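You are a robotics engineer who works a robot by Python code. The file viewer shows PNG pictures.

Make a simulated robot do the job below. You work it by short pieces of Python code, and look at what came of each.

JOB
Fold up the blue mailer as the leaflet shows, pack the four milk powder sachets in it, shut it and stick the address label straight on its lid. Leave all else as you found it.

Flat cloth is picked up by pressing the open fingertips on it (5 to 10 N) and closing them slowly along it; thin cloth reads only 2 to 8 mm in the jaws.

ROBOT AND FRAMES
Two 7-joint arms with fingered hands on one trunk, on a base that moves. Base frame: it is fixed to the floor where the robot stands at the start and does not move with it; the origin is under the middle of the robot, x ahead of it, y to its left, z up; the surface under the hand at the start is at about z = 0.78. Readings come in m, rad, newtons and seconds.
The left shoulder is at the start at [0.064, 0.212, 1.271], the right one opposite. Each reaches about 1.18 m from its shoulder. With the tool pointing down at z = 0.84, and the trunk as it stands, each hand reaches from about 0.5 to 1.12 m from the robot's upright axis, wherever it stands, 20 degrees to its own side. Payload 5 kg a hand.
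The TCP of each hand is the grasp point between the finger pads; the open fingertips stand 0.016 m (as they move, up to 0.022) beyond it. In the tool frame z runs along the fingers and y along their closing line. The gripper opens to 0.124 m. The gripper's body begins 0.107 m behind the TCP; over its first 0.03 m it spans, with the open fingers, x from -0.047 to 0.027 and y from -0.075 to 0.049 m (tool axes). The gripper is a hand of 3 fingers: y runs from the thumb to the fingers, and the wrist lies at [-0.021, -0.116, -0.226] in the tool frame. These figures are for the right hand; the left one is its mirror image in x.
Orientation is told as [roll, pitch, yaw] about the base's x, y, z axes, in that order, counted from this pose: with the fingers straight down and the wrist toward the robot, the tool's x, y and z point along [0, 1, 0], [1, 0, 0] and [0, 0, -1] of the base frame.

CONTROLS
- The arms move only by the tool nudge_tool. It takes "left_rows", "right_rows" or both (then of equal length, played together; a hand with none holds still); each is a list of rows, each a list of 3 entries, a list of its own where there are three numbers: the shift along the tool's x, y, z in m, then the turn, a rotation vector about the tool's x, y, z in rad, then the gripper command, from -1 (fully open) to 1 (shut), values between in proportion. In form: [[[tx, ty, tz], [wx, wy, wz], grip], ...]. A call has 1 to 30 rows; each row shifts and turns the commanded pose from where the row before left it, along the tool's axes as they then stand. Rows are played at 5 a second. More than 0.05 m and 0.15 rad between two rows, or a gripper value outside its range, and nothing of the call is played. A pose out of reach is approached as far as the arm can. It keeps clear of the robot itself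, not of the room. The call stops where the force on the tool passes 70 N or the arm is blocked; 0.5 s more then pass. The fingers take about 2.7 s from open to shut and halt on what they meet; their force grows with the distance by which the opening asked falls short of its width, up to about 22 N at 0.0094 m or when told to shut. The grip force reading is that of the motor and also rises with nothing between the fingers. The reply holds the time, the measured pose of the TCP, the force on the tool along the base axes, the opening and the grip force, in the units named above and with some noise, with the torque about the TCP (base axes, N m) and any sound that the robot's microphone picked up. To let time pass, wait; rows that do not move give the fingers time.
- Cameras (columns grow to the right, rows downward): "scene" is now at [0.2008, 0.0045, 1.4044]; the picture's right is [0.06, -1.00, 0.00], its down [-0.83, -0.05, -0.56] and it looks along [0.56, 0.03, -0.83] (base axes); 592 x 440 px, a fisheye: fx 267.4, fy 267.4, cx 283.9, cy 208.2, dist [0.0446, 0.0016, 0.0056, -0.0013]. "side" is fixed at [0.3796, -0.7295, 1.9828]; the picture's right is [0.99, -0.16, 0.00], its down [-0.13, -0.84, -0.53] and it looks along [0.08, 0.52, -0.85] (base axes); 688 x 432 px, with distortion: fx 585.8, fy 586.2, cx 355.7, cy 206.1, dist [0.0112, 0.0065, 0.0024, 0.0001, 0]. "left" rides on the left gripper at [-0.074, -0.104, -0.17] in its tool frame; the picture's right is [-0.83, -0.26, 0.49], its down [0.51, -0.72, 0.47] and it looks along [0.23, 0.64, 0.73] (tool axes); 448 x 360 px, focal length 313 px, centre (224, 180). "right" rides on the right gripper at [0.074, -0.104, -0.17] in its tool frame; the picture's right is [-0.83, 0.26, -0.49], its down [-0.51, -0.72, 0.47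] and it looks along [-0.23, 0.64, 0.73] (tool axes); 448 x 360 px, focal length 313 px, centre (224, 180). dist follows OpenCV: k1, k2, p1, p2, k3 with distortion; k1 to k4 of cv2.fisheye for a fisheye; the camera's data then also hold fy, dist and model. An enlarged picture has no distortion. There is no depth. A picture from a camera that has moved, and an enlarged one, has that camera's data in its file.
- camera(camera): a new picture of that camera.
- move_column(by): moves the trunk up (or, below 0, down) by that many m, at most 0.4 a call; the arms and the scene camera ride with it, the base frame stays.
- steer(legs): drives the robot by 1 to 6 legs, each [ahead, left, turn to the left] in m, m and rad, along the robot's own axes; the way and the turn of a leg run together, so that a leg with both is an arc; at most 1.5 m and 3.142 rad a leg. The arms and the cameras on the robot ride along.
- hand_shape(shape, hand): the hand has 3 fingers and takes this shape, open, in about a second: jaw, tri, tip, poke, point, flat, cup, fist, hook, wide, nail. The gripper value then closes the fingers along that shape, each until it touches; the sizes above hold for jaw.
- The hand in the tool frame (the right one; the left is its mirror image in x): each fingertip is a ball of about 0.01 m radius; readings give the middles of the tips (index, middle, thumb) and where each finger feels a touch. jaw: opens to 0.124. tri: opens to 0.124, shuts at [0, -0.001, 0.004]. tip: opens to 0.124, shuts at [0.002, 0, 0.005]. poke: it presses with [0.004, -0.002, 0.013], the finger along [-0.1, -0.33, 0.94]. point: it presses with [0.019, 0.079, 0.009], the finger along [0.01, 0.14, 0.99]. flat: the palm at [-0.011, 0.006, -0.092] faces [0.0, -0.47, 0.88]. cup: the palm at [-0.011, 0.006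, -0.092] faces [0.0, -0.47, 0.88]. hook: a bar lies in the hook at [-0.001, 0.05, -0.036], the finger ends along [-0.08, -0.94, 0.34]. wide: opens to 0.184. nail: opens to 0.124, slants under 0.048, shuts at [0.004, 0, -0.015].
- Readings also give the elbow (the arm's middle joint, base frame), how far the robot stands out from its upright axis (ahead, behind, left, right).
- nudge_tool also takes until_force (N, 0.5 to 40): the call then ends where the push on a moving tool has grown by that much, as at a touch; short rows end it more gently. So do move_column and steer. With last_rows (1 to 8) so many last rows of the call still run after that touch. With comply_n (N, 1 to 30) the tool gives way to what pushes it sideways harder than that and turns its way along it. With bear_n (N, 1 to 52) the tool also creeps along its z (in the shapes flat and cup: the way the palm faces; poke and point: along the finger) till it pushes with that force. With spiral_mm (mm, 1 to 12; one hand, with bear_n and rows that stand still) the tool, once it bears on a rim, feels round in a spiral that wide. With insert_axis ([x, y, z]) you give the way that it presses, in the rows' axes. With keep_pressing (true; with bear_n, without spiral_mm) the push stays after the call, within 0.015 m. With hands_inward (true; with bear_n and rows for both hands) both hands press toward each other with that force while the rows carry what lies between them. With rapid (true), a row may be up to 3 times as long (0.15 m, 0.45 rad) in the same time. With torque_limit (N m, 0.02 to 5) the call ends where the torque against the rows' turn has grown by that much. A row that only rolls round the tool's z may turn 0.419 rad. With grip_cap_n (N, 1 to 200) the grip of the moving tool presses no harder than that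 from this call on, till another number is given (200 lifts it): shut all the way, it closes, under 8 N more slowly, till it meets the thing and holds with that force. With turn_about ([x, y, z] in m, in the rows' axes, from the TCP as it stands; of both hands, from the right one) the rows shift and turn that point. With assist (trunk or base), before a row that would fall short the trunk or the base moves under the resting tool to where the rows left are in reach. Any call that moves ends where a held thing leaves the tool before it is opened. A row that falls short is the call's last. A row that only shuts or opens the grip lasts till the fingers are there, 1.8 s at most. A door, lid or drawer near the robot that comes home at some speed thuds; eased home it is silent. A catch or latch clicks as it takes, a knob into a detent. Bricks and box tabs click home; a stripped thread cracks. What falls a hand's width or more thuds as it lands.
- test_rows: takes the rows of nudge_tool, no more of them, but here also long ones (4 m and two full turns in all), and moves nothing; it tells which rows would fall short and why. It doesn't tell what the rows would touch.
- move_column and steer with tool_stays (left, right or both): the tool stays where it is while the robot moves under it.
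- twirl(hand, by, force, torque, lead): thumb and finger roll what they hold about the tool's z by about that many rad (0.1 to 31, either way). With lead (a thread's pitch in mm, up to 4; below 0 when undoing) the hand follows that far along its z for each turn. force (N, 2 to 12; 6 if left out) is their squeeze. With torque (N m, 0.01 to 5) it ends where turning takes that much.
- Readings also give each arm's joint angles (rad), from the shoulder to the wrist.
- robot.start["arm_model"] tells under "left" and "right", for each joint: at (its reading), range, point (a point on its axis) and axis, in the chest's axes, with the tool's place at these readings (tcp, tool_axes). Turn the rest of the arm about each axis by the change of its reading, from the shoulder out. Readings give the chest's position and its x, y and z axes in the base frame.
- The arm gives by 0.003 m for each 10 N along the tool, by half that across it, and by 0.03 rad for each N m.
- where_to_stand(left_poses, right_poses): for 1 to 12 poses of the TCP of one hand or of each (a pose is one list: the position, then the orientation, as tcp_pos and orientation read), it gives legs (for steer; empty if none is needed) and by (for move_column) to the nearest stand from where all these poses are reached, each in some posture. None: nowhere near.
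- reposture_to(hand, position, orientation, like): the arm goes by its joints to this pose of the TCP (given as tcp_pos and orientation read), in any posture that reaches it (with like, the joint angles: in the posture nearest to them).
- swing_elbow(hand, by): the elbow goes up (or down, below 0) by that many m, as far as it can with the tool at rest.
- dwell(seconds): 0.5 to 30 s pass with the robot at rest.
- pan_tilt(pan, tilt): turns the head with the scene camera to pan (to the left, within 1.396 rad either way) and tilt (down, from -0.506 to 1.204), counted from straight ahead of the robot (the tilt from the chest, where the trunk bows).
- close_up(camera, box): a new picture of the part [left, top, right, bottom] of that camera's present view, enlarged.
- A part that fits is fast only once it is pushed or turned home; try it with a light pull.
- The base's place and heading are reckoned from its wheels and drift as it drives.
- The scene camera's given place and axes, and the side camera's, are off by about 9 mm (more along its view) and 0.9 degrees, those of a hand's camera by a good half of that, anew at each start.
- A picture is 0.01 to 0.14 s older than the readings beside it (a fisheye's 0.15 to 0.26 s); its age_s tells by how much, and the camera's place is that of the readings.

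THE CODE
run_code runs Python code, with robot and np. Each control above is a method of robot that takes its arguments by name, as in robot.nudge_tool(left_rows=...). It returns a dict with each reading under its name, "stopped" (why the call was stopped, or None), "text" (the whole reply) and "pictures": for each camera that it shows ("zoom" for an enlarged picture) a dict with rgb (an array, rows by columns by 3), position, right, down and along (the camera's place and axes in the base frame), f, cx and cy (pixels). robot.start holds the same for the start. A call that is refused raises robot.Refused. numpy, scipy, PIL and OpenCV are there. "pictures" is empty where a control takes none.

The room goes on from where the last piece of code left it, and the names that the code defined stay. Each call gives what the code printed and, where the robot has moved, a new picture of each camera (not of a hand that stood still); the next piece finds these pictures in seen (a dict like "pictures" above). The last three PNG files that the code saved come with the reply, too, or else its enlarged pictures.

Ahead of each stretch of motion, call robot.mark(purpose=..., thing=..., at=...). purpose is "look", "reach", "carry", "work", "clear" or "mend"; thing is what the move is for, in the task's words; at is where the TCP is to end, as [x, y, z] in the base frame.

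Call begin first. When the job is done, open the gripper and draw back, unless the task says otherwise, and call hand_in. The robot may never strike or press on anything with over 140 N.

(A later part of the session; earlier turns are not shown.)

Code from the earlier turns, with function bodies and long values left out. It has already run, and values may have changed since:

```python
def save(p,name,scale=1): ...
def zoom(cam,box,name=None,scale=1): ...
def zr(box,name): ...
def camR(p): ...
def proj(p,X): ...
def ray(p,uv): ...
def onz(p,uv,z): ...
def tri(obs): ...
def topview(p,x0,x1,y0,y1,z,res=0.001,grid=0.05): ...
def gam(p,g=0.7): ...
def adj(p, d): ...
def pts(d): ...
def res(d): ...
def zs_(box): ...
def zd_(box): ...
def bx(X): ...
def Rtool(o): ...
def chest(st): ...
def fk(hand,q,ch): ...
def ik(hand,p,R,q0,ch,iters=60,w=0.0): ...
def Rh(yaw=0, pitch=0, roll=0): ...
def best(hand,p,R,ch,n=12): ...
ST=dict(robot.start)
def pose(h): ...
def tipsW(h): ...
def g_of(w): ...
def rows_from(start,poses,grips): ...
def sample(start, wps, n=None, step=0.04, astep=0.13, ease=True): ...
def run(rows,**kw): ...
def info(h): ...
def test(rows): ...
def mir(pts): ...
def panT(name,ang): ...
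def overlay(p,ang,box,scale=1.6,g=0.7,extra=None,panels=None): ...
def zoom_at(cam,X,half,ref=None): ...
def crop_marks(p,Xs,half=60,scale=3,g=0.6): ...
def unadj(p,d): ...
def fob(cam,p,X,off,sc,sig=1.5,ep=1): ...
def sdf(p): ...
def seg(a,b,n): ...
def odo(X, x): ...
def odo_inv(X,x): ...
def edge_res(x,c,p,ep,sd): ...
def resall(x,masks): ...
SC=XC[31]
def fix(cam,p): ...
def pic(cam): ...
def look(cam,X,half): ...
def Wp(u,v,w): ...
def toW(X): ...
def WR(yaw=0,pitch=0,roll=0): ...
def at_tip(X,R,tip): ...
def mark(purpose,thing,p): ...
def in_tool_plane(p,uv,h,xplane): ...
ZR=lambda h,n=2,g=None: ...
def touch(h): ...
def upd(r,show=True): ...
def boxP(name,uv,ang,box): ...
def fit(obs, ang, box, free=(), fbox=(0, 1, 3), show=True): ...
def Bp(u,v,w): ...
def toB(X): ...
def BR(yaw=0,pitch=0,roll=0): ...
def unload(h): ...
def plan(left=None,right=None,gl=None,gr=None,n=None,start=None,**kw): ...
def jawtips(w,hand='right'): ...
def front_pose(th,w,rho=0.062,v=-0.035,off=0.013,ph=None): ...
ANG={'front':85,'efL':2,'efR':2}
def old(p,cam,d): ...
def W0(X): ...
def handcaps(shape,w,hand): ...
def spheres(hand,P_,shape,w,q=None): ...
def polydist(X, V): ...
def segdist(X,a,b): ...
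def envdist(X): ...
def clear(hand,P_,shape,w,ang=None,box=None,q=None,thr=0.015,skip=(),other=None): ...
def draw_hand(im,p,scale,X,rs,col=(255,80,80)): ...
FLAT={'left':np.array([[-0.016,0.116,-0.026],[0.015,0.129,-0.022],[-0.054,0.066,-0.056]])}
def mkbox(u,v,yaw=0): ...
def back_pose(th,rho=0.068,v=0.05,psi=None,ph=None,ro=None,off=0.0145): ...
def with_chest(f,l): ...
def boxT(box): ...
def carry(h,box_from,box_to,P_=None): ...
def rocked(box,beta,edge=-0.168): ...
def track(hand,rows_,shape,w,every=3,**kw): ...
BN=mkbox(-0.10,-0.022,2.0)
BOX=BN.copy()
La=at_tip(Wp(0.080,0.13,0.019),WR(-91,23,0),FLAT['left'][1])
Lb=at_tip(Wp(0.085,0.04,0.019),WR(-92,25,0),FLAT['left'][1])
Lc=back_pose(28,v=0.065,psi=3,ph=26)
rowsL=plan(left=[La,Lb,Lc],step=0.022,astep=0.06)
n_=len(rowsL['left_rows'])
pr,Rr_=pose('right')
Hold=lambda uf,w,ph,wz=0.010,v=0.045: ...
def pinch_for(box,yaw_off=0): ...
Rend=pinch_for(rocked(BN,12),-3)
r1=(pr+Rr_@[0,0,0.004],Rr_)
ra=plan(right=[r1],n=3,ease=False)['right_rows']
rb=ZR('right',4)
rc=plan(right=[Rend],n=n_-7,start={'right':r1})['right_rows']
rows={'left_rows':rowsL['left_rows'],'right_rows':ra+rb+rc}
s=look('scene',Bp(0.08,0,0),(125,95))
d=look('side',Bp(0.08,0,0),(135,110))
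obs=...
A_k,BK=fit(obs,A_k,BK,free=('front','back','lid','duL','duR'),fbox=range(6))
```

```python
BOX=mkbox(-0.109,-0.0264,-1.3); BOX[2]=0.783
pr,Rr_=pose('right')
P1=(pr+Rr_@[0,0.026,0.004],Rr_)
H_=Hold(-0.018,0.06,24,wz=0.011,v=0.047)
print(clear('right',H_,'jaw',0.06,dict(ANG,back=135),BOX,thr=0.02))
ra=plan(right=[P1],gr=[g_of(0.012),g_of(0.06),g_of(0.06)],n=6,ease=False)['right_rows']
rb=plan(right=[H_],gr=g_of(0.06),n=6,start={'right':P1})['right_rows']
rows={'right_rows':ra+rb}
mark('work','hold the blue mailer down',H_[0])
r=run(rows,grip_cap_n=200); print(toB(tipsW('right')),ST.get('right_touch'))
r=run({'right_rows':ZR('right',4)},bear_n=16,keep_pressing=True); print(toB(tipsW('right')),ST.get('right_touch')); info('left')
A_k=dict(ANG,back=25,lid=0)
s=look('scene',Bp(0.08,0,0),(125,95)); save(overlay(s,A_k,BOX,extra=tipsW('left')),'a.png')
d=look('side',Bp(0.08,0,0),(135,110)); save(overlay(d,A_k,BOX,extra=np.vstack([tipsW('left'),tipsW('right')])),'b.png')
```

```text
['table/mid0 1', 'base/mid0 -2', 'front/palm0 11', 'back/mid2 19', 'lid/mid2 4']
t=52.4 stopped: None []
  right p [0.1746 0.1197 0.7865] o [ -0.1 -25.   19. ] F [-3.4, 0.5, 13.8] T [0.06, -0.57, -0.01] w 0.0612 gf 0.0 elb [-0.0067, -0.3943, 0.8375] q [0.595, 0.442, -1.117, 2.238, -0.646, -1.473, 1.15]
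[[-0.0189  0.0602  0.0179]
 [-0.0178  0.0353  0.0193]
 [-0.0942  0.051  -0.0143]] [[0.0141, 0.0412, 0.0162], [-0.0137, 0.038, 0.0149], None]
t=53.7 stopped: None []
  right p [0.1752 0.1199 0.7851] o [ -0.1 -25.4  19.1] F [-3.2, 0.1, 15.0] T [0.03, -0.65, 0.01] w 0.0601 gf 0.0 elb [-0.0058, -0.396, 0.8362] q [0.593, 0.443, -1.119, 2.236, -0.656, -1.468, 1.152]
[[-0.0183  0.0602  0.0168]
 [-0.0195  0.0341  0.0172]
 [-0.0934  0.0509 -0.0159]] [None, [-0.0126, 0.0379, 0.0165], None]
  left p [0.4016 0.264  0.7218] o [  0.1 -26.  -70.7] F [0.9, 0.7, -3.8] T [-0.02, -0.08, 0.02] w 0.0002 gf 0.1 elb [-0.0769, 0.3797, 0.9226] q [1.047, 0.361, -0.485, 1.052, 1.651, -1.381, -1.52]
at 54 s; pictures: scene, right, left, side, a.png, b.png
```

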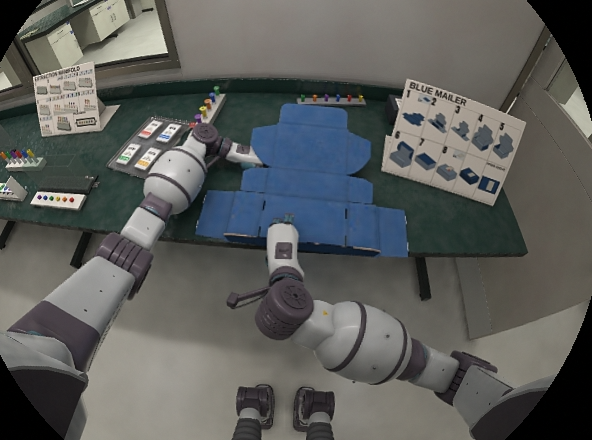

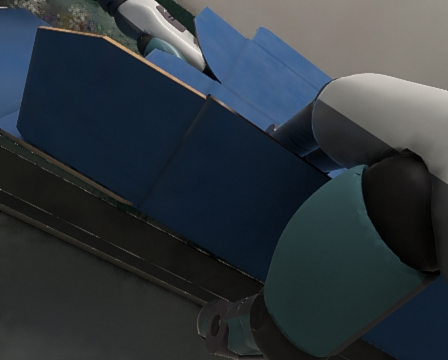

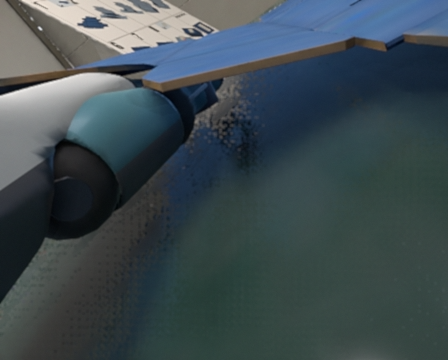

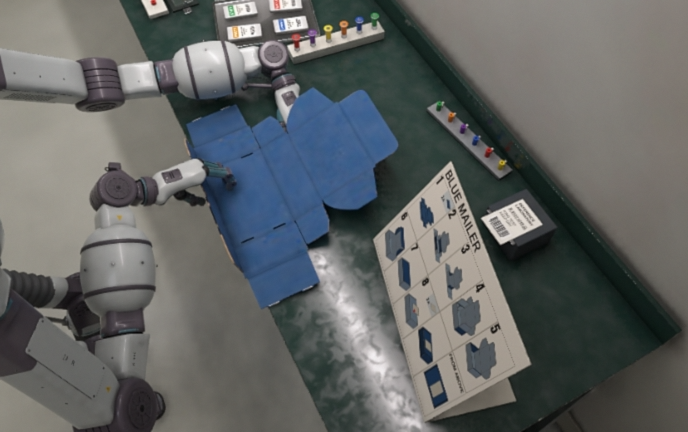

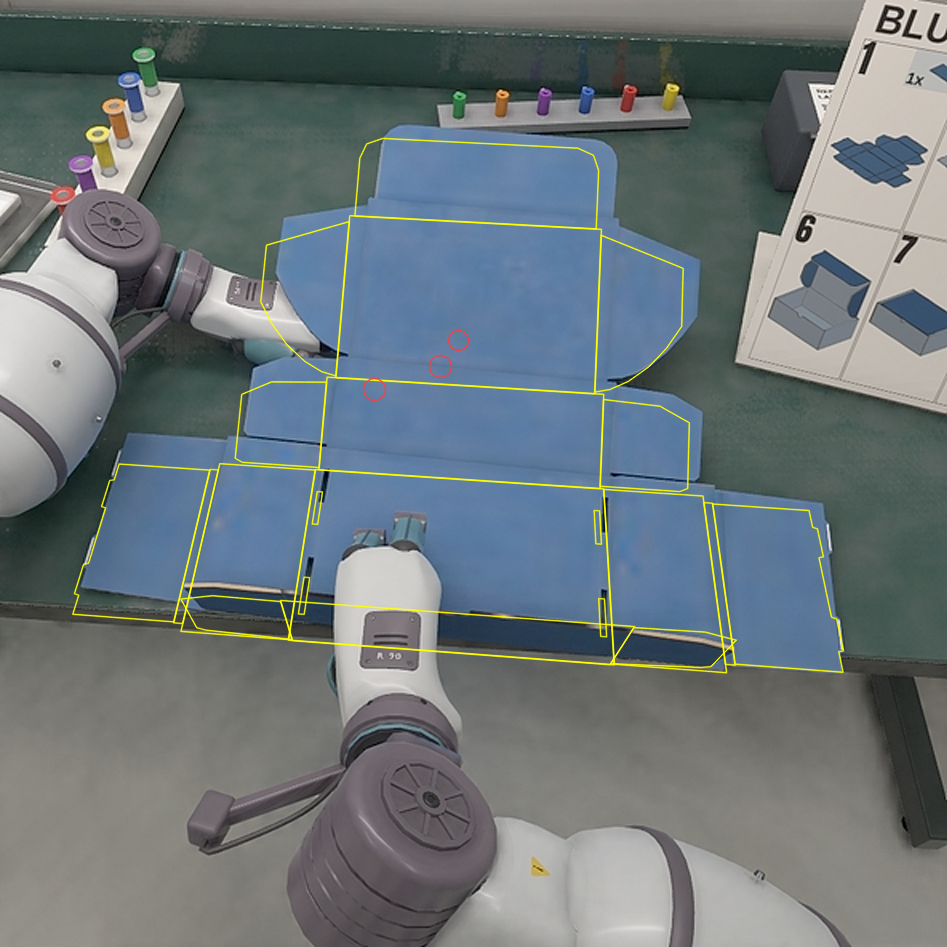

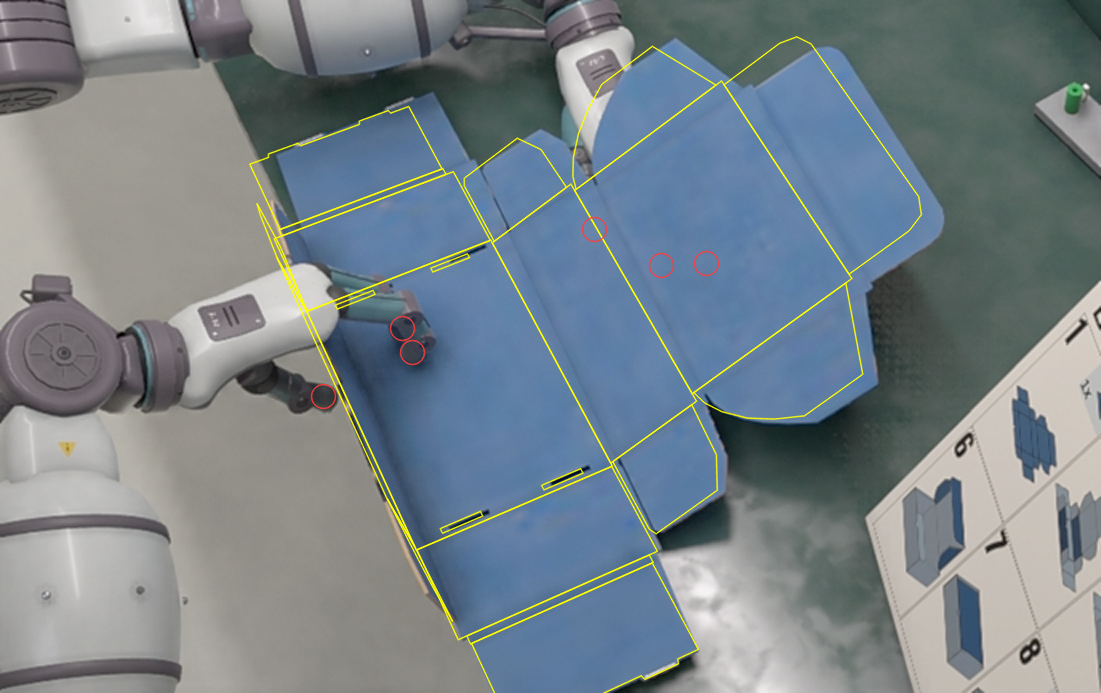

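```python
obs=[(s,1.6,'inL',(-70.2,285.4),(82,588)),(s,1.6,'inL',(70.2,285.4),(127,434)),(s,1.6,'inR',(70.2,-285.4),(822,503)),(s,1.6,'inR',(-70.2,-285.4),(843,671)),
(s,1.6,'duL',(274,180.2),(283,218)),(s,1.6,'duR',(274,-180.2),(699,260)),(s,1.6,'duR',(222,-180.2),(698,315)),(s,1.6,'ebR',(138.7,-188.5),(702,412)),(s,1.6,'ebL',(138.7,188.5),(253,367)),(s,1.6,'lid',(305.5,109.5),(369,199)),(s,1.6,'lid',(305.5,-109.5),(620,219)),
(s,1.6,'efL',(-138.7,188.5),(184,584)),(s,1.6,'efR',(-138.7,-188.5),(733,647)),(s,1.6,'base',(56,115.6),(324,469)),
(d,1.6,'inL',(70.2,285.4),(433,93)),(d,1.6,'inL',(-70.2,285.4),(276,152)),(d,1.6,'inR',(70.2,-285.4),(700,651)),(d,1.6,'duL',(274,180.2),(675,39)),(d,1.6,'duR',(274,-180.2),(877,381)),(d,1.6,'ebR',(138.7,-188.5),(726,491)),(d,1.6,'ebL',(138.7,188.5),(541,129)),(d,1.6,'lid',(305.5,109.5),(751,84)),(d,1.6,'lid',(305.5,-109.5),(870,287)),
(d,1.6,'base',(56,-111.2),(587,466)),(d,1.6,'efL',(-138.7,188.5),(274,203)),(d,1.6,'efR',(-138.7,-188.5),(425,592))]
A_k,BK=fit(obs,A_k,np.r_[BOX,0,0],free=('front','back','lid','duL','duR','outL','outR'),fbox=range(6))
for n,uv in [('base',(-78,117)),('base',(-78,-117)),('base',(78,117)),('base',(78,-117)),('back',(158,50))]: print(n,uv,toW(boxP(n,np.array(uv)*SC,A_k,BK)[0]))
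print(toW(tipsW('right')),toW(tipsW('left')),ST.get('left_touch'))
b_,Rb_=boxT(BK); print((tipsW('right')-b_)@Rb_)
save(overlay(d,A_k,BK),'b.png')
```

```text
res [[-1, -1], [2, 0], [0, 1], [0, 2], [1, 1], [2, 0], [0, 1], [1, 1], [1, 3], [0, 1], [-1, 1], [0, 2], [1, 1], [1, 1], [1, -1], [0, 2], [-1, -2], [2, -2], [1, 0], [-1, -1], [0, 0], [-1, -1], [2, -1], [3, -1], [-2, -3], [3, 0]]
box W [-0.098  -0.0294  0.0061] yaw -3.7 [-4.8  0. ] {'front': 82.9, 'efL': 2.0, 'efR': 2.0, 'back': 20.4, 'lid': -3.2, 'duL': 10.1, 'duR': 1.4, 'outL': 0.9, 'outR': 1.0}
base (-78, 117) [-0.1686  0.0935 -0.0004]
base (-78, -117) [-0.1839 -0.1421 -0.0006]
base (78, 117) [-0.012   0.0833  0.0127]
base (78, -117) [-0.0274 -0.1523  0.0126]
back (158, 50) [0.0565 0.0111 0.047 ]
[[-0.126   0.0342  0.0168]
 [-0.1277  0.0082  0.0172]
 [-0.2013  0.0266 -0.0159]] [[ 0.0786 -0.0096  0.0206]
 [ 0.1107 -0.025   0.0203]
 [ 0.046   0.0471  0.0224]] None
[[-0.0311  0.0617  0.0133]
 [-0.0311  0.0356  0.0137]
 [-0.1082  0.0492 -0.013 ]]
at 54 s; pictures: b.png
```

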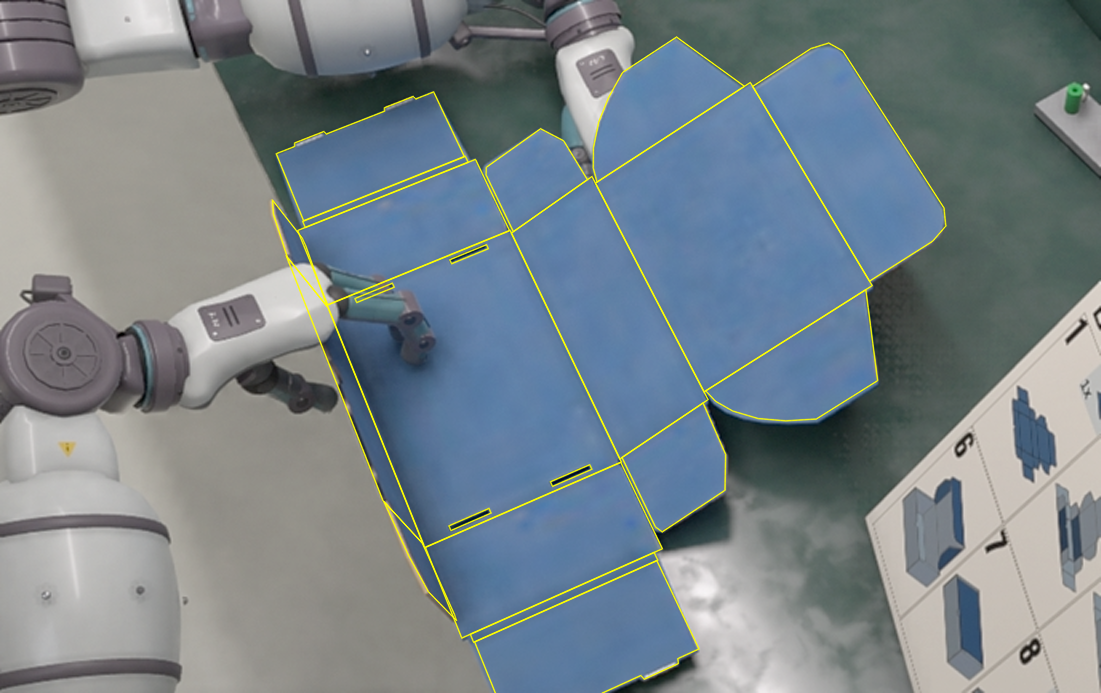

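```python
BOX=mkbox(-0.098,-0.0294,-3.7); BOX[2]=0.783
T_=[28,45,70,100,135]
def bp(th,**kw): return back_pose(th,v=np.interp(th,T_,[0.078,0.07,0.06,0.055,0.055]),psi=np.interp(th,T_,[-1,5,11,13,10]),ph=np.interp(th,T_,[26,29,26,18,10]),**kw)
print(toB(tipsW('left'))[2],toB(bp(30)[0]+FLAT['left']@bp(30)[1].T)[2])
wps=[bp(th) for th in range(35,86,5)]
rows=plan(left=wps,step=0.011,astep=0.06); print(len(rows['left_rows']))
q=ST['left_joint angles']
for th in (35,45,60,75,85,100,120,135):
    q,e=ik('left',*bp(th),q,chest(ST)); print(th,q.round(2),'%.3f'%e,clear('left',bp(th),'flat',0,dict(ANG,back=th),BOX,q,other=spheres('right',pose('right'),'jaw',0.06,ST['right_joint angles'])))
print(robot.test_rows(**rows)['text'])
```

```text
[0.1387 0.0856 0.0224] [0.1448 0.0771 0.0234]
9
35 [ 1.11  0.31 -0.51  0.95  1.67 -1.45 -1.58] 0.000 ['rack/wrh0 35', 'back/th1 -5', 'lid/th1 -4', 'ebL/th1 -3', 'duL/th2 -11']
45 [ 1.13  0.3  -0.51  0.92  1.69 -1.5  -1.62] 0.000 ['back/th0 0', 'lid/th1 0', 'ebL/th2 3', 'duL/th2 -3']
60 [ 1.14  0.3  -0.54  0.97  1.68 -1.54 -1.59] 0.000 ['back/th0 0', 'lid/th1 3', 'ebL/th1 10', 'duL/th2 5']
75 [ 1.14  0.32 -0.56  1.05  1.66 -1.56 -1.55] 0.000 ['back/th0 0', 'lid/th0 5', 'duL/th2 13']
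85 [ 1.13  0.34 -0.58  1.12  1.63 -1.56 -1.5 ] 0.000 ['back/th0 0', 'lid/th0 5']
100 [ 1.11  0.38 -0.6   1.23  1.6  -1.55 -1.44] 0.000 ['back/th0 0', 'lid/th0 5']
120 [ 1.07  0.43 -0.62  1.37  1.54 -1.52 -1.34] 0.000 ['back/th0 0', 'lid/th0 5']
135 [ 1.04  0.46 -0.64  1.45  1.49 -1.49 -1.27] 0.000 ['back/th0 0', 'lid/th0 5']
every row is in reach
left fingertips at the last pose, as now bent (base frame): [[0.378, 0.118, 0.847], [0.411, 0.106, 0.846], [0.34, 0.172, 0.854]]
at 54 s; pictures: scene, side
```

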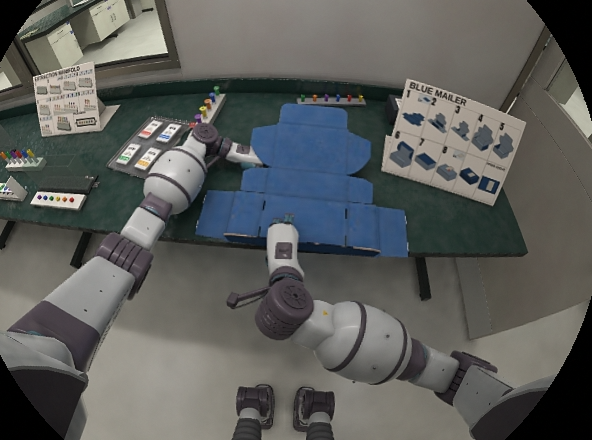

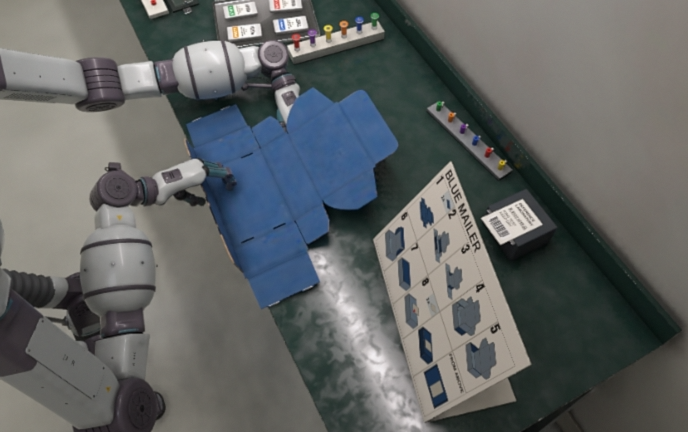

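```python
r=run({'right_rows':ZR('right',3)},bear_n=22,keep_pressing=True)
mark('work','blue mailer back wall',wps[-1][0])
rows=plan(left=wps,step=0.010,astep=0.06)
r=run(rows); print(toB(tipsW('left')),ST.get('left_touch')); info('right'); print(toB(tipsW('right')))
A_k=dict(ANG,back=83,lid=0)
s=look('scene',Bp(0.03,0,0.1),(125,105)); save(overlay(s,A_k,BOX,extra=tipsW('left')),'a.png')
d=look('side',Bp(0.03,0,0.1),(135,110)); save(overlay(d,A_k,BOX,extra=np.vstack([tipsW('left'),tipsW('right')])),'b.png')
```

```text
t=54.9 stopped: None []
  right p [0.1761 0.1202 0.7843] o [ -0.3 -25.5  19.1] F [-4.6, -0.3, 16.8] T [0.07, -0.73, -0.03] w 0.0602 gf 0.1 elb [-0.0058, -0.396, 0.8362] q [0.592, 0.443, -1.117, 2.229, -0.66, -1.461, 1.155]
t=57.4 stopped: None []
  left p [0.3887 0.2168 0.7742] o [ -0.2 -22.1 -85.3] F [3.8, -0.2, -0.6] T [0.01, 0.28, 0.2] w 0.1188 gf 0.0 elb [-0.0446, 0.3753, 0.9416] q [1.124, 0.339, -0.569, 1.129, 1.625, -1.56, -1.489]
[[ 0.1268 -0.0096  0.0652]
 [ 0.1537 -0.0305  0.0651]
 [ 0.1044  0.0519  0.0756]] [None, None, [-0.0603, 0.08, -0.061]]
  right p [0.1778 0.1192 0.7808] o [ -0.2 -25.7  18.9] F [-5.0, -2.0, 19.1] T [0.02, -0.81, -0.03] w 0.0596 gf 0.1 elb [-0.0074, -0.3978, 0.8337] q [0.59, 0.443, -1.115, 2.222, -0.665, -1.456, 1.161]
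[[-0.0297  0.0602  0.0126]
 [-0.0294  0.0362  0.0118]
 [-0.1043  0.048  -0.0204]]
at 57 s; pictures: scene, right, left, side, a.png, b.png
```

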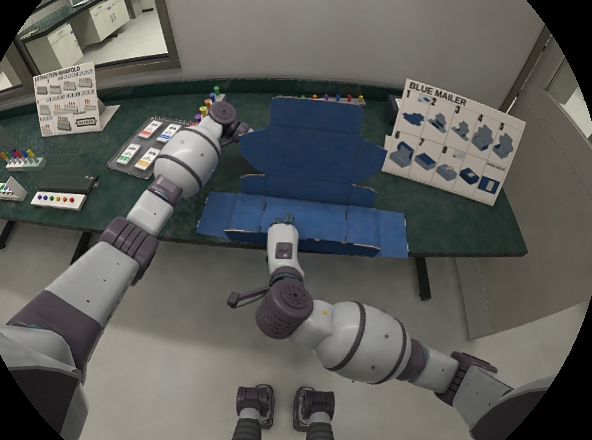

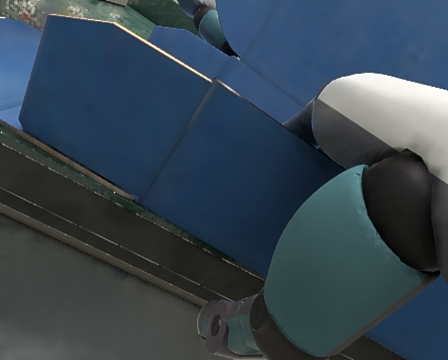

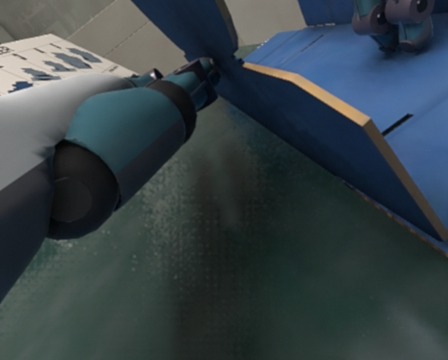

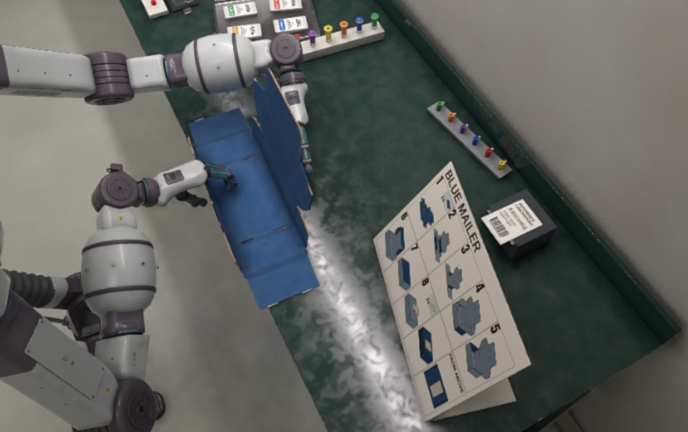

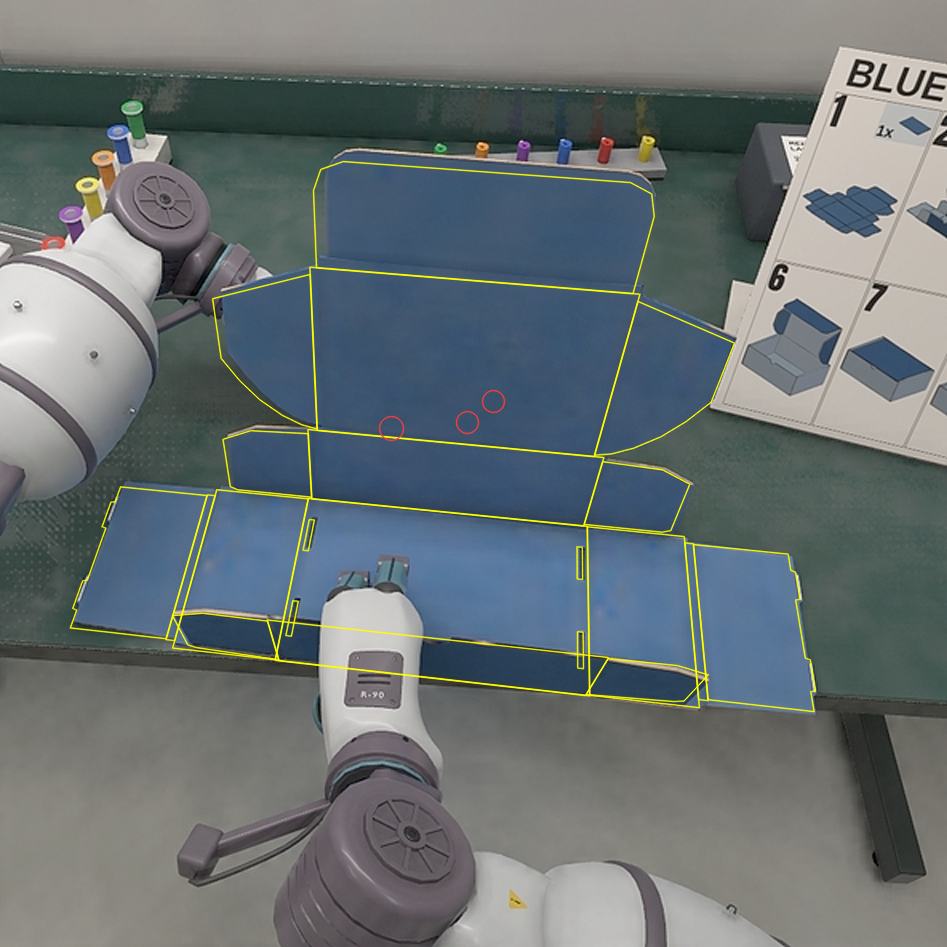

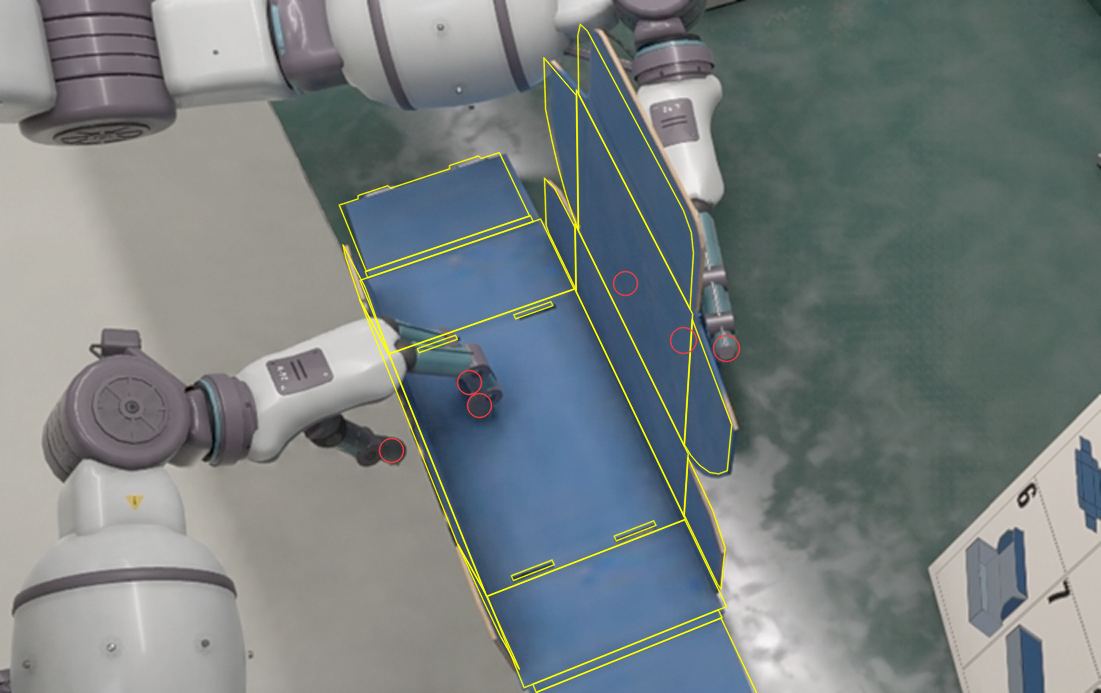

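```python
wps=[bp(th,rho=np.interp(th,[85,105],[0.068,0.063]),off=np.interp(th,[85,105],[0.0145,0.010])) for th in range(91,137,5)]
mark('work','blue mailer back wall',wps[-1][0])
rows=plan(left=wps,step=0.010,astep=0.06); rows['left_rows']+=ZR('left',2)
r=run(rows); print(toB(tipsW('left')),ST.get('left_touch')); info('right'); print(toB(tipsW('right')))
A_k=dict(ANG,back=134,lid=3)
s=look('scene',Bp(0.0,0,0.1),(125,105)); save(overlay(s,A_k,BOX,extra=tipsW('left')),'a.png')
d=look('side',Bp(0.0,0,0.1),(135,110)); save(overlay(d,A_k,BOX,extra=np.vstack([tipsW('left'),tipsW('right')])),'b.png')
```

```text
t=59.8 stopped: None []
  left p [0.3268 0.2162 0.7683] o [ -0.5 -10.3 -83.3] F [2.6, 2.8, 1.6] T [-0.27, 0.3, 0.13] w 0.1188 gf 0.1 elb [-0.1067, 0.4104, 0.9312] q [1.03, 0.463, -0.63, 1.443, 1.491, -1.494, -1.278]
[[ 0.0686 -0.0063  0.0379]
 [ 0.0963 -0.0259  0.0346]
 [ 0.0418  0.0522  0.0574]] [None, None, [-0.0615, 0.0733, -0.0477]]
  right p [0.1771 0.1195 0.7806] o [ -0.2 -25.8  19. ] F [-6.1, -2.2, 20.7] T [-0.02, -0.88, -0.08] w 0.0602 gf 0.1 elb [-0.0074, -0.3978, 0.8337] q [0.588, 0.443, -1.115, 2.22, -0.667, -1.454, 1.162]
[[-0.0304  0.0607  0.0125]
 [-0.0294  0.0357  0.014 ]
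 [-0.1048  0.0484 -0.0207]]
at 60 s; pictures: scene, left, side, a.png, b.png
```

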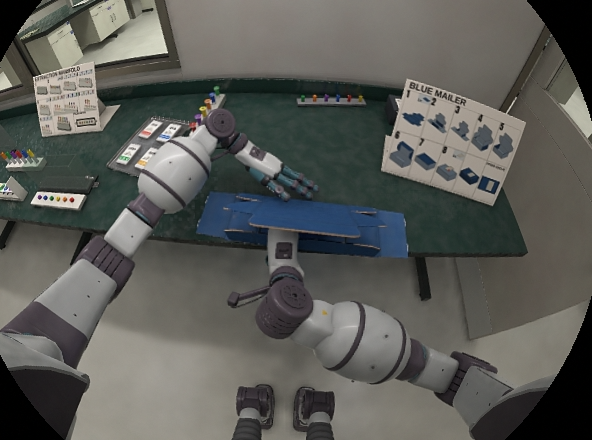

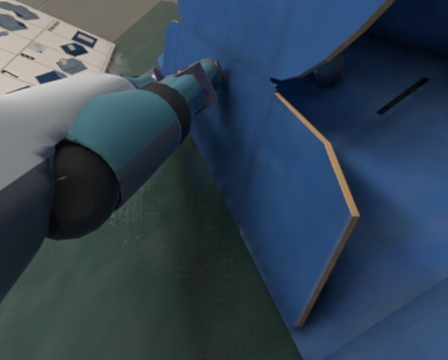

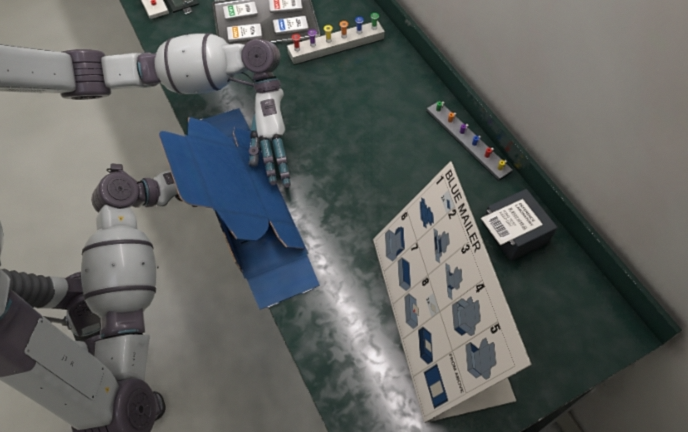

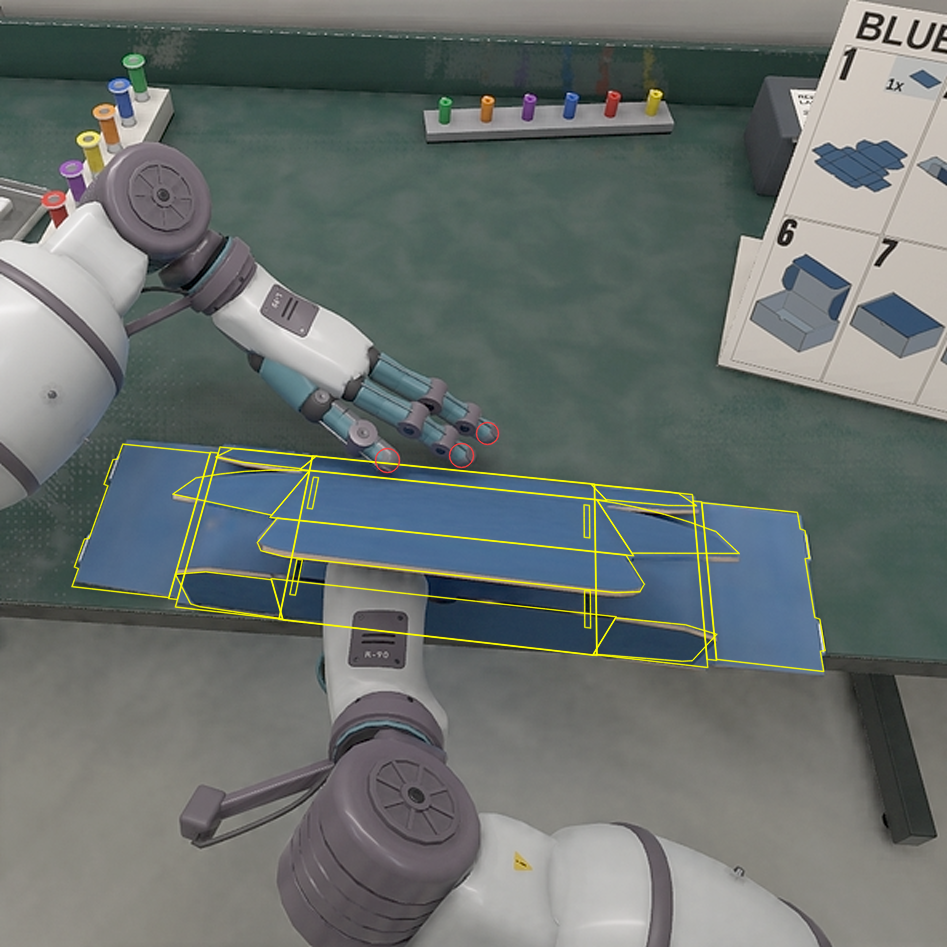

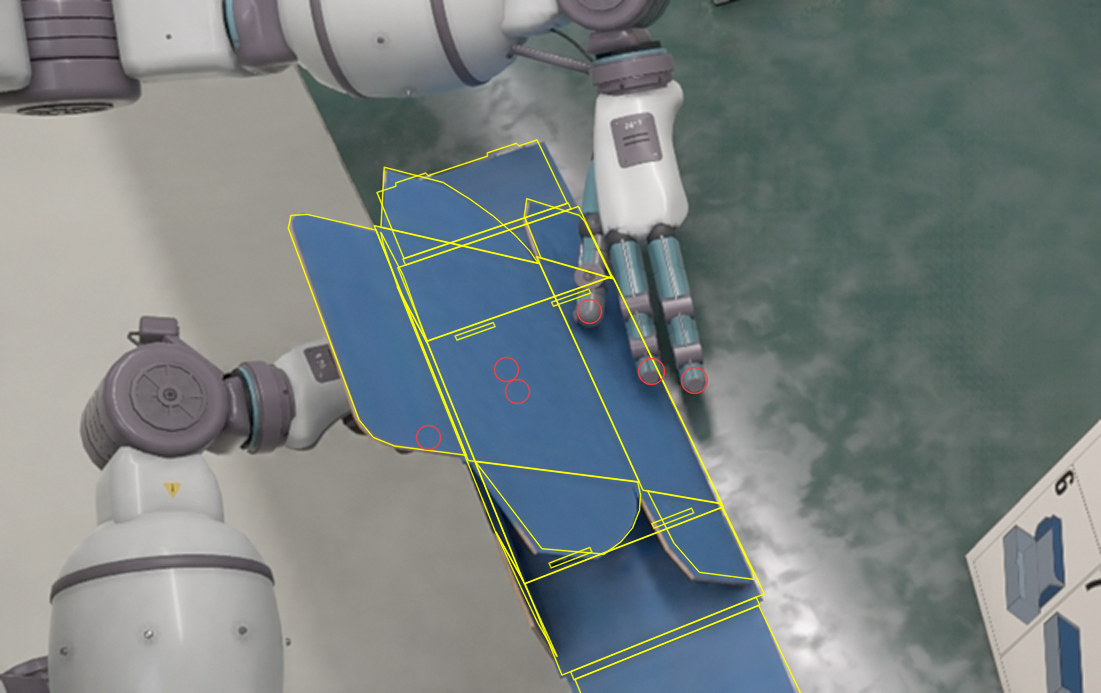

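```python
wps=[bp(th,rho=0.063,off=0.0145) for th in (125,110,95,82,72)]
mark('clear','blue mailer back wall',wps[-1][0])
rows=plan(left=wps,step=0.013,astep=0.06); print(len(rows['left_rows']))
r=run(rows); print(toB(tipsW('left')),ST.get('left_touch')); info('right')
A_k=dict(ANG,back=90,lid=0,front=84)
s=look('scene',Bp(0.03,0,0.1),(125,105)); save(overlay(s,A_k,BOX,extra=tipsW('left')),'a.png')
d=look('side',Bp(0.03,0,0.1),(135,110)); save(overlay(d,A_k,BOX,extra=np.vstack([tipsW('left'),tipsW('right')])),'b.png')
```

```text
7
t=62.3 stopped: None []
  left p [0.3962 0.2204 0.7598] o [  0.8 -24.9 -85.5] F [0.3, -0.1, 0.3] T [0.01, 0.02, -0.01] w 0.1188 gf 0.1 elb [-0.0353, 0.3682, 0.943] q [1.136, 0.314, -0.559, 1.03, 1.658, -1.56, -1.578]
[[ 0.1348 -0.0046  0.0553]
 [ 0.1618 -0.0253  0.0564]
 [ 0.1114  0.0576  0.0589]] None
  right p [0.1767 0.1193 0.7806] o [ -0.2 -25.9  19. ] F [-7.2, -3.0, 22.6] T [0.03, -0.95, -0.06] w 0.0602 gf 0.1 elb [-0.0074, -0.3978, 0.8337] q [0.588, 0.443, -1.115, 2.218, -0.668, -1.452, 1.164]
at 62 s; pictures: scene, left, side, a.png, b.png
```

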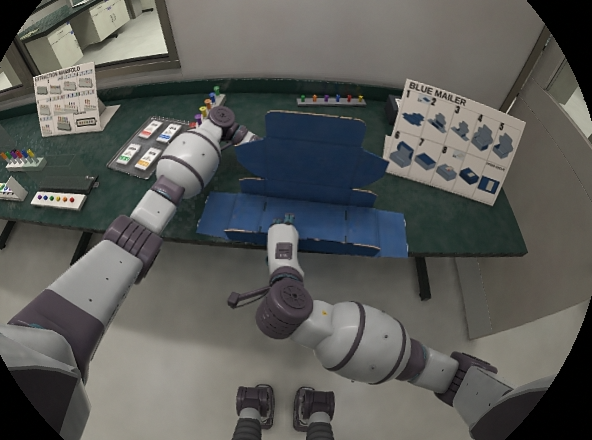

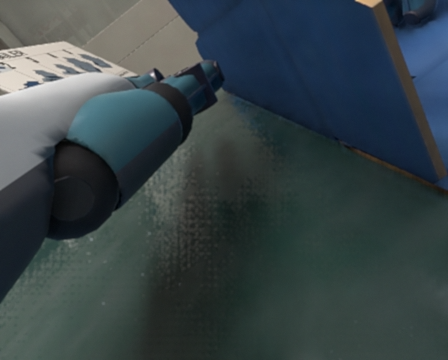

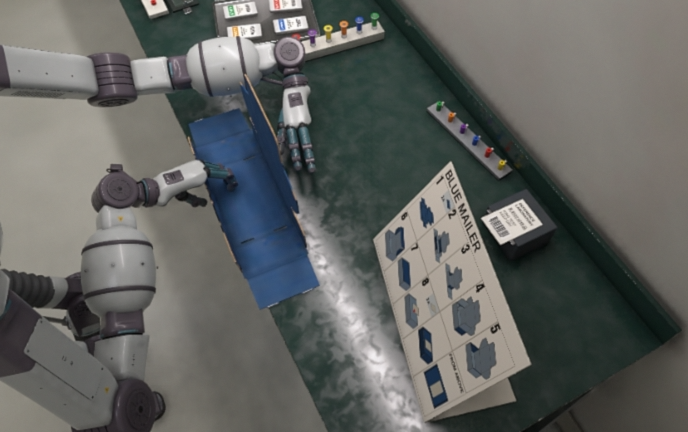

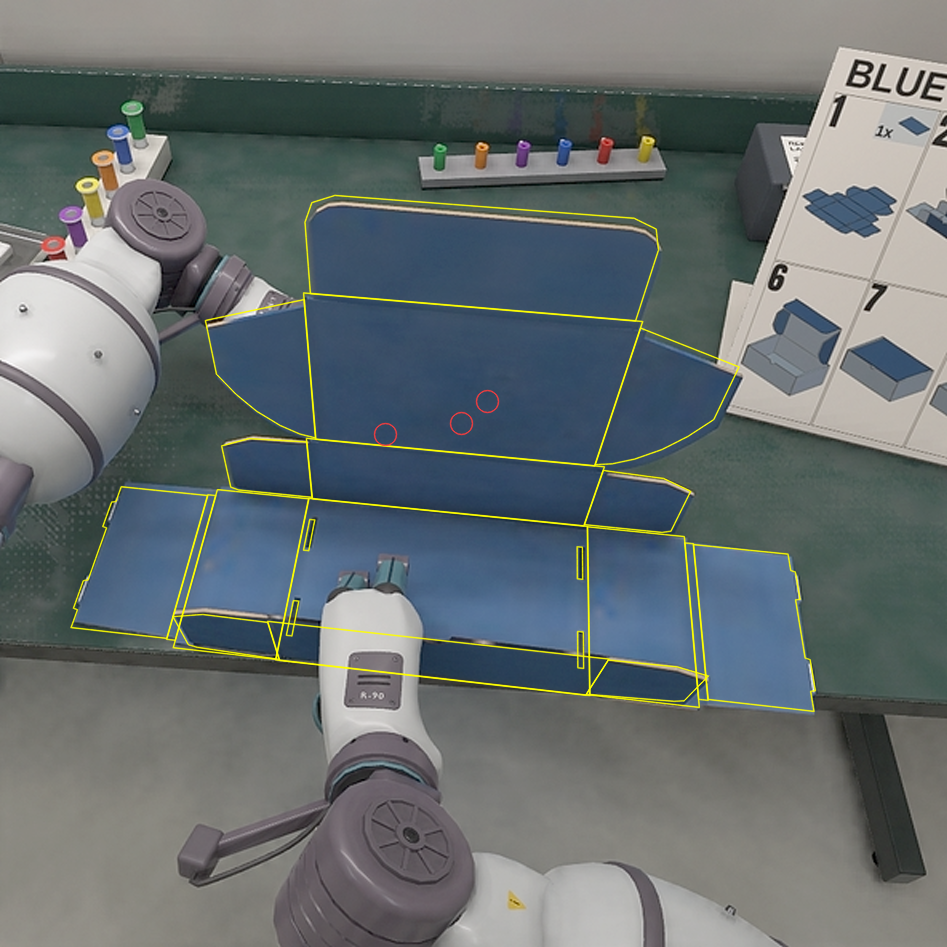

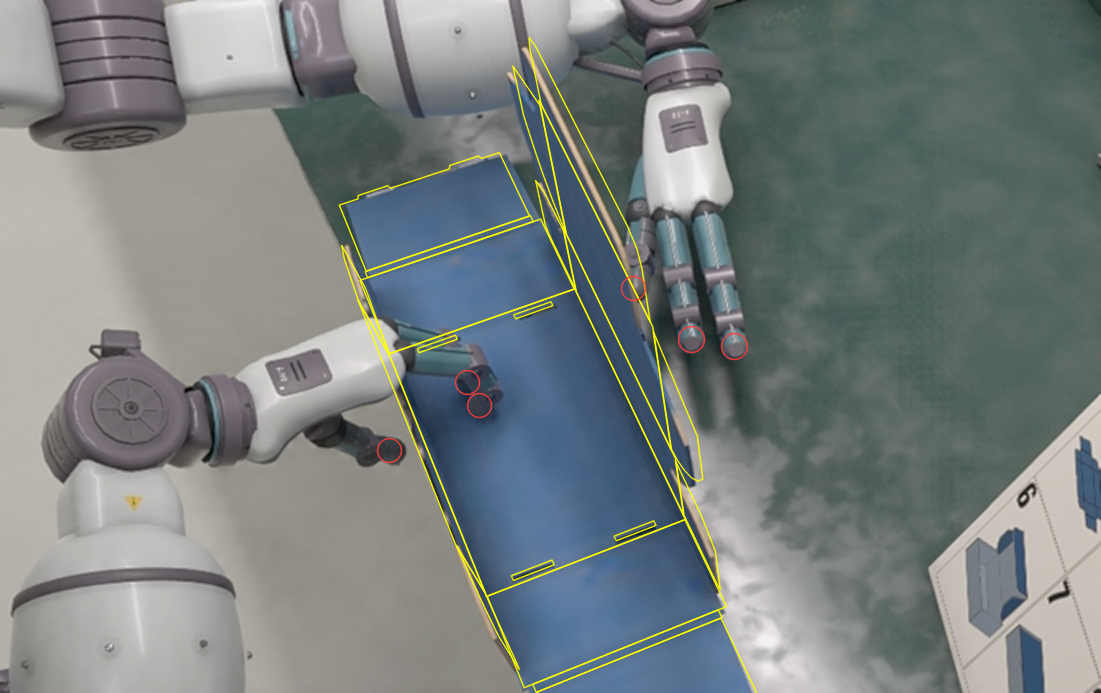

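```python
ANG={'front':84,'back':91,'efL':2,'efR':2,'lid':0}
def earpose(s_,v,w=0.045,u=0.0,g=55,ph=0,yaw=0): return Bp(u,s_*v,w),BR(yaw*-s_,ph,-s_*g)
pr,Rr_=pose('right'); pl,Rl=pose('left')
wR=[(pr+[0,0,0.03],Rr_),(Bp(-0.062,-0.02,0.045),BR(0,16,10)),(Bp(-0.05,-0.13,0.05),BR(0,6,35)),earpose(-1,0.205,0.05,-0.04,52),earpose(-1,0.228,0.052,0.0)]
tipL=toB(pl+Rl@FLAT['left'][1])
wL=[at_tip(Bp(0.158,0.09,0.07),BR(-92,15,0),FLAT['left'][1]),at_tip(Bp(0.15,0.19,0.075),BR(-55,5,-20),FLAT['left'][1]),at_tip(Bp(0.135,0.235,0.075),BR(-20,0,-42),FLAT['left'][1]),earpose(1,0.228,0.052,0.0)]
rows=plan(left=wL,right=wR,gr=[g_of(0.06),g_of(0.09),-1,-1],step=0.035,astep=0.12); print(len(rows['left_rows']))
track('left',rows['left_rows'],'flat',0,every=2,ang=ANG,box=BOX); track('right',rows['right_rows'],'jaw',0.09,every=2,ang=ANG,box=BOX)
print(robot.test_rows(**rows)['text'])
```

```text
20
   left 1 e0.000 [ 1.1   0.41 -0.54  1.17  1.64 -1.54 -1.48] ['back/th0 9', 'lid/th0 13', 'ebL/th0 14']
   left 3 e0.000 [ 1.06  0.52 -0.51  1.29  1.61 -1.52 -1.37] ['ebL/th0 2', 'duL/th0 10']
   left 5 e0.000 [ 0.99  0.61 -0.47  1.42  1.6  -1.46 -1.13] ['ebL/th0 12', 'duL/th0 6']
   left 7 e0.000 [ 0.91  0.68 -0.43  1.54  1.58 -1.4  -0.86] ['duL/th0 10']
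   left 9 e0.000 [ 0.84  0.76 -0.39  1.65  1.55 -1.36 -0.6 ] []
   left 11 e0.000 [ 0.75  0.8  -0.33  1.72  1.57 -1.28 -0.38] []
   left 13 e0.000 [ 0.64  0.82 -0.26  1.8   1.57 -1.19 -0.16] []
   left 15 e0.000 [ 0.53  0.84 -0.2   1.88  1.55 -1.08  0.08] []
   left 17 e0.000 [ 0.39  0.79 -0.13  1.93  1.5  -0.92  0.23] []
   left 19 e0.000 [ 0.3   0.74 -0.09  1.97  1.43 -0.81  0.36] []
   right 1 e0.000 [ 0.6   0.44 -1.1   2.28 -0.65 -1.5   1.11] []
   right 3 e0.000 [ 0.58  0.52 -1.    2.35 -0.46 -1.48  1.16] []
   right 5 e0.000 [ 0.56  0.62 -0.88  2.41 -0.25 -1.42  1.22] []
   right 7 e0.000 [ 0.51  0.75 -0.77  2.43 -0.08 -1.25  1.31] ['front/th0 14']
   right 9 e0.000 [ 0.45  0.89 -0.67  2.42  0.08 -1.05  1.39] ['front/th0 11']
   right 11 e0.000 [ 0.39  1.02 -0.58  2.38  0.22 -0.83  1.46] ['front/th0 8', 'efR/th0 8']
   right 13 e0.000 [ 0.33  1.15 -0.53  2.31  0.36 -0.57  1.51] ['efR/th0 5']
   right 15 e0.000 [ 0.32  1.26 -0.54  2.22  0.51 -0.3   1.51] ['efR/th0 2']
   right 17 e0.000 [ 0.51  1.35 -0.76  2.12  0.7  -0.08  1.44] ['efR/th0 7']
   right 19 e0.000 [ 0.88  1.39 -1.16  2.05  0.82  0.02  1.4 ] []
every row is in reach
left fingertips at the last pose, as now bent (base frame): [[0.302, 0.358, 0.862], [0.312, 0.375, 0.833], [0.255, 0.347, 0.906]]
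right fingertips at the last pose, as now bent (base frame): [[0.362, -0.106, 0.822], [0.365, -0.12, 0.803], [0.286, -0.136, 0.819]]
at 62 s; pictures: scene, side
```

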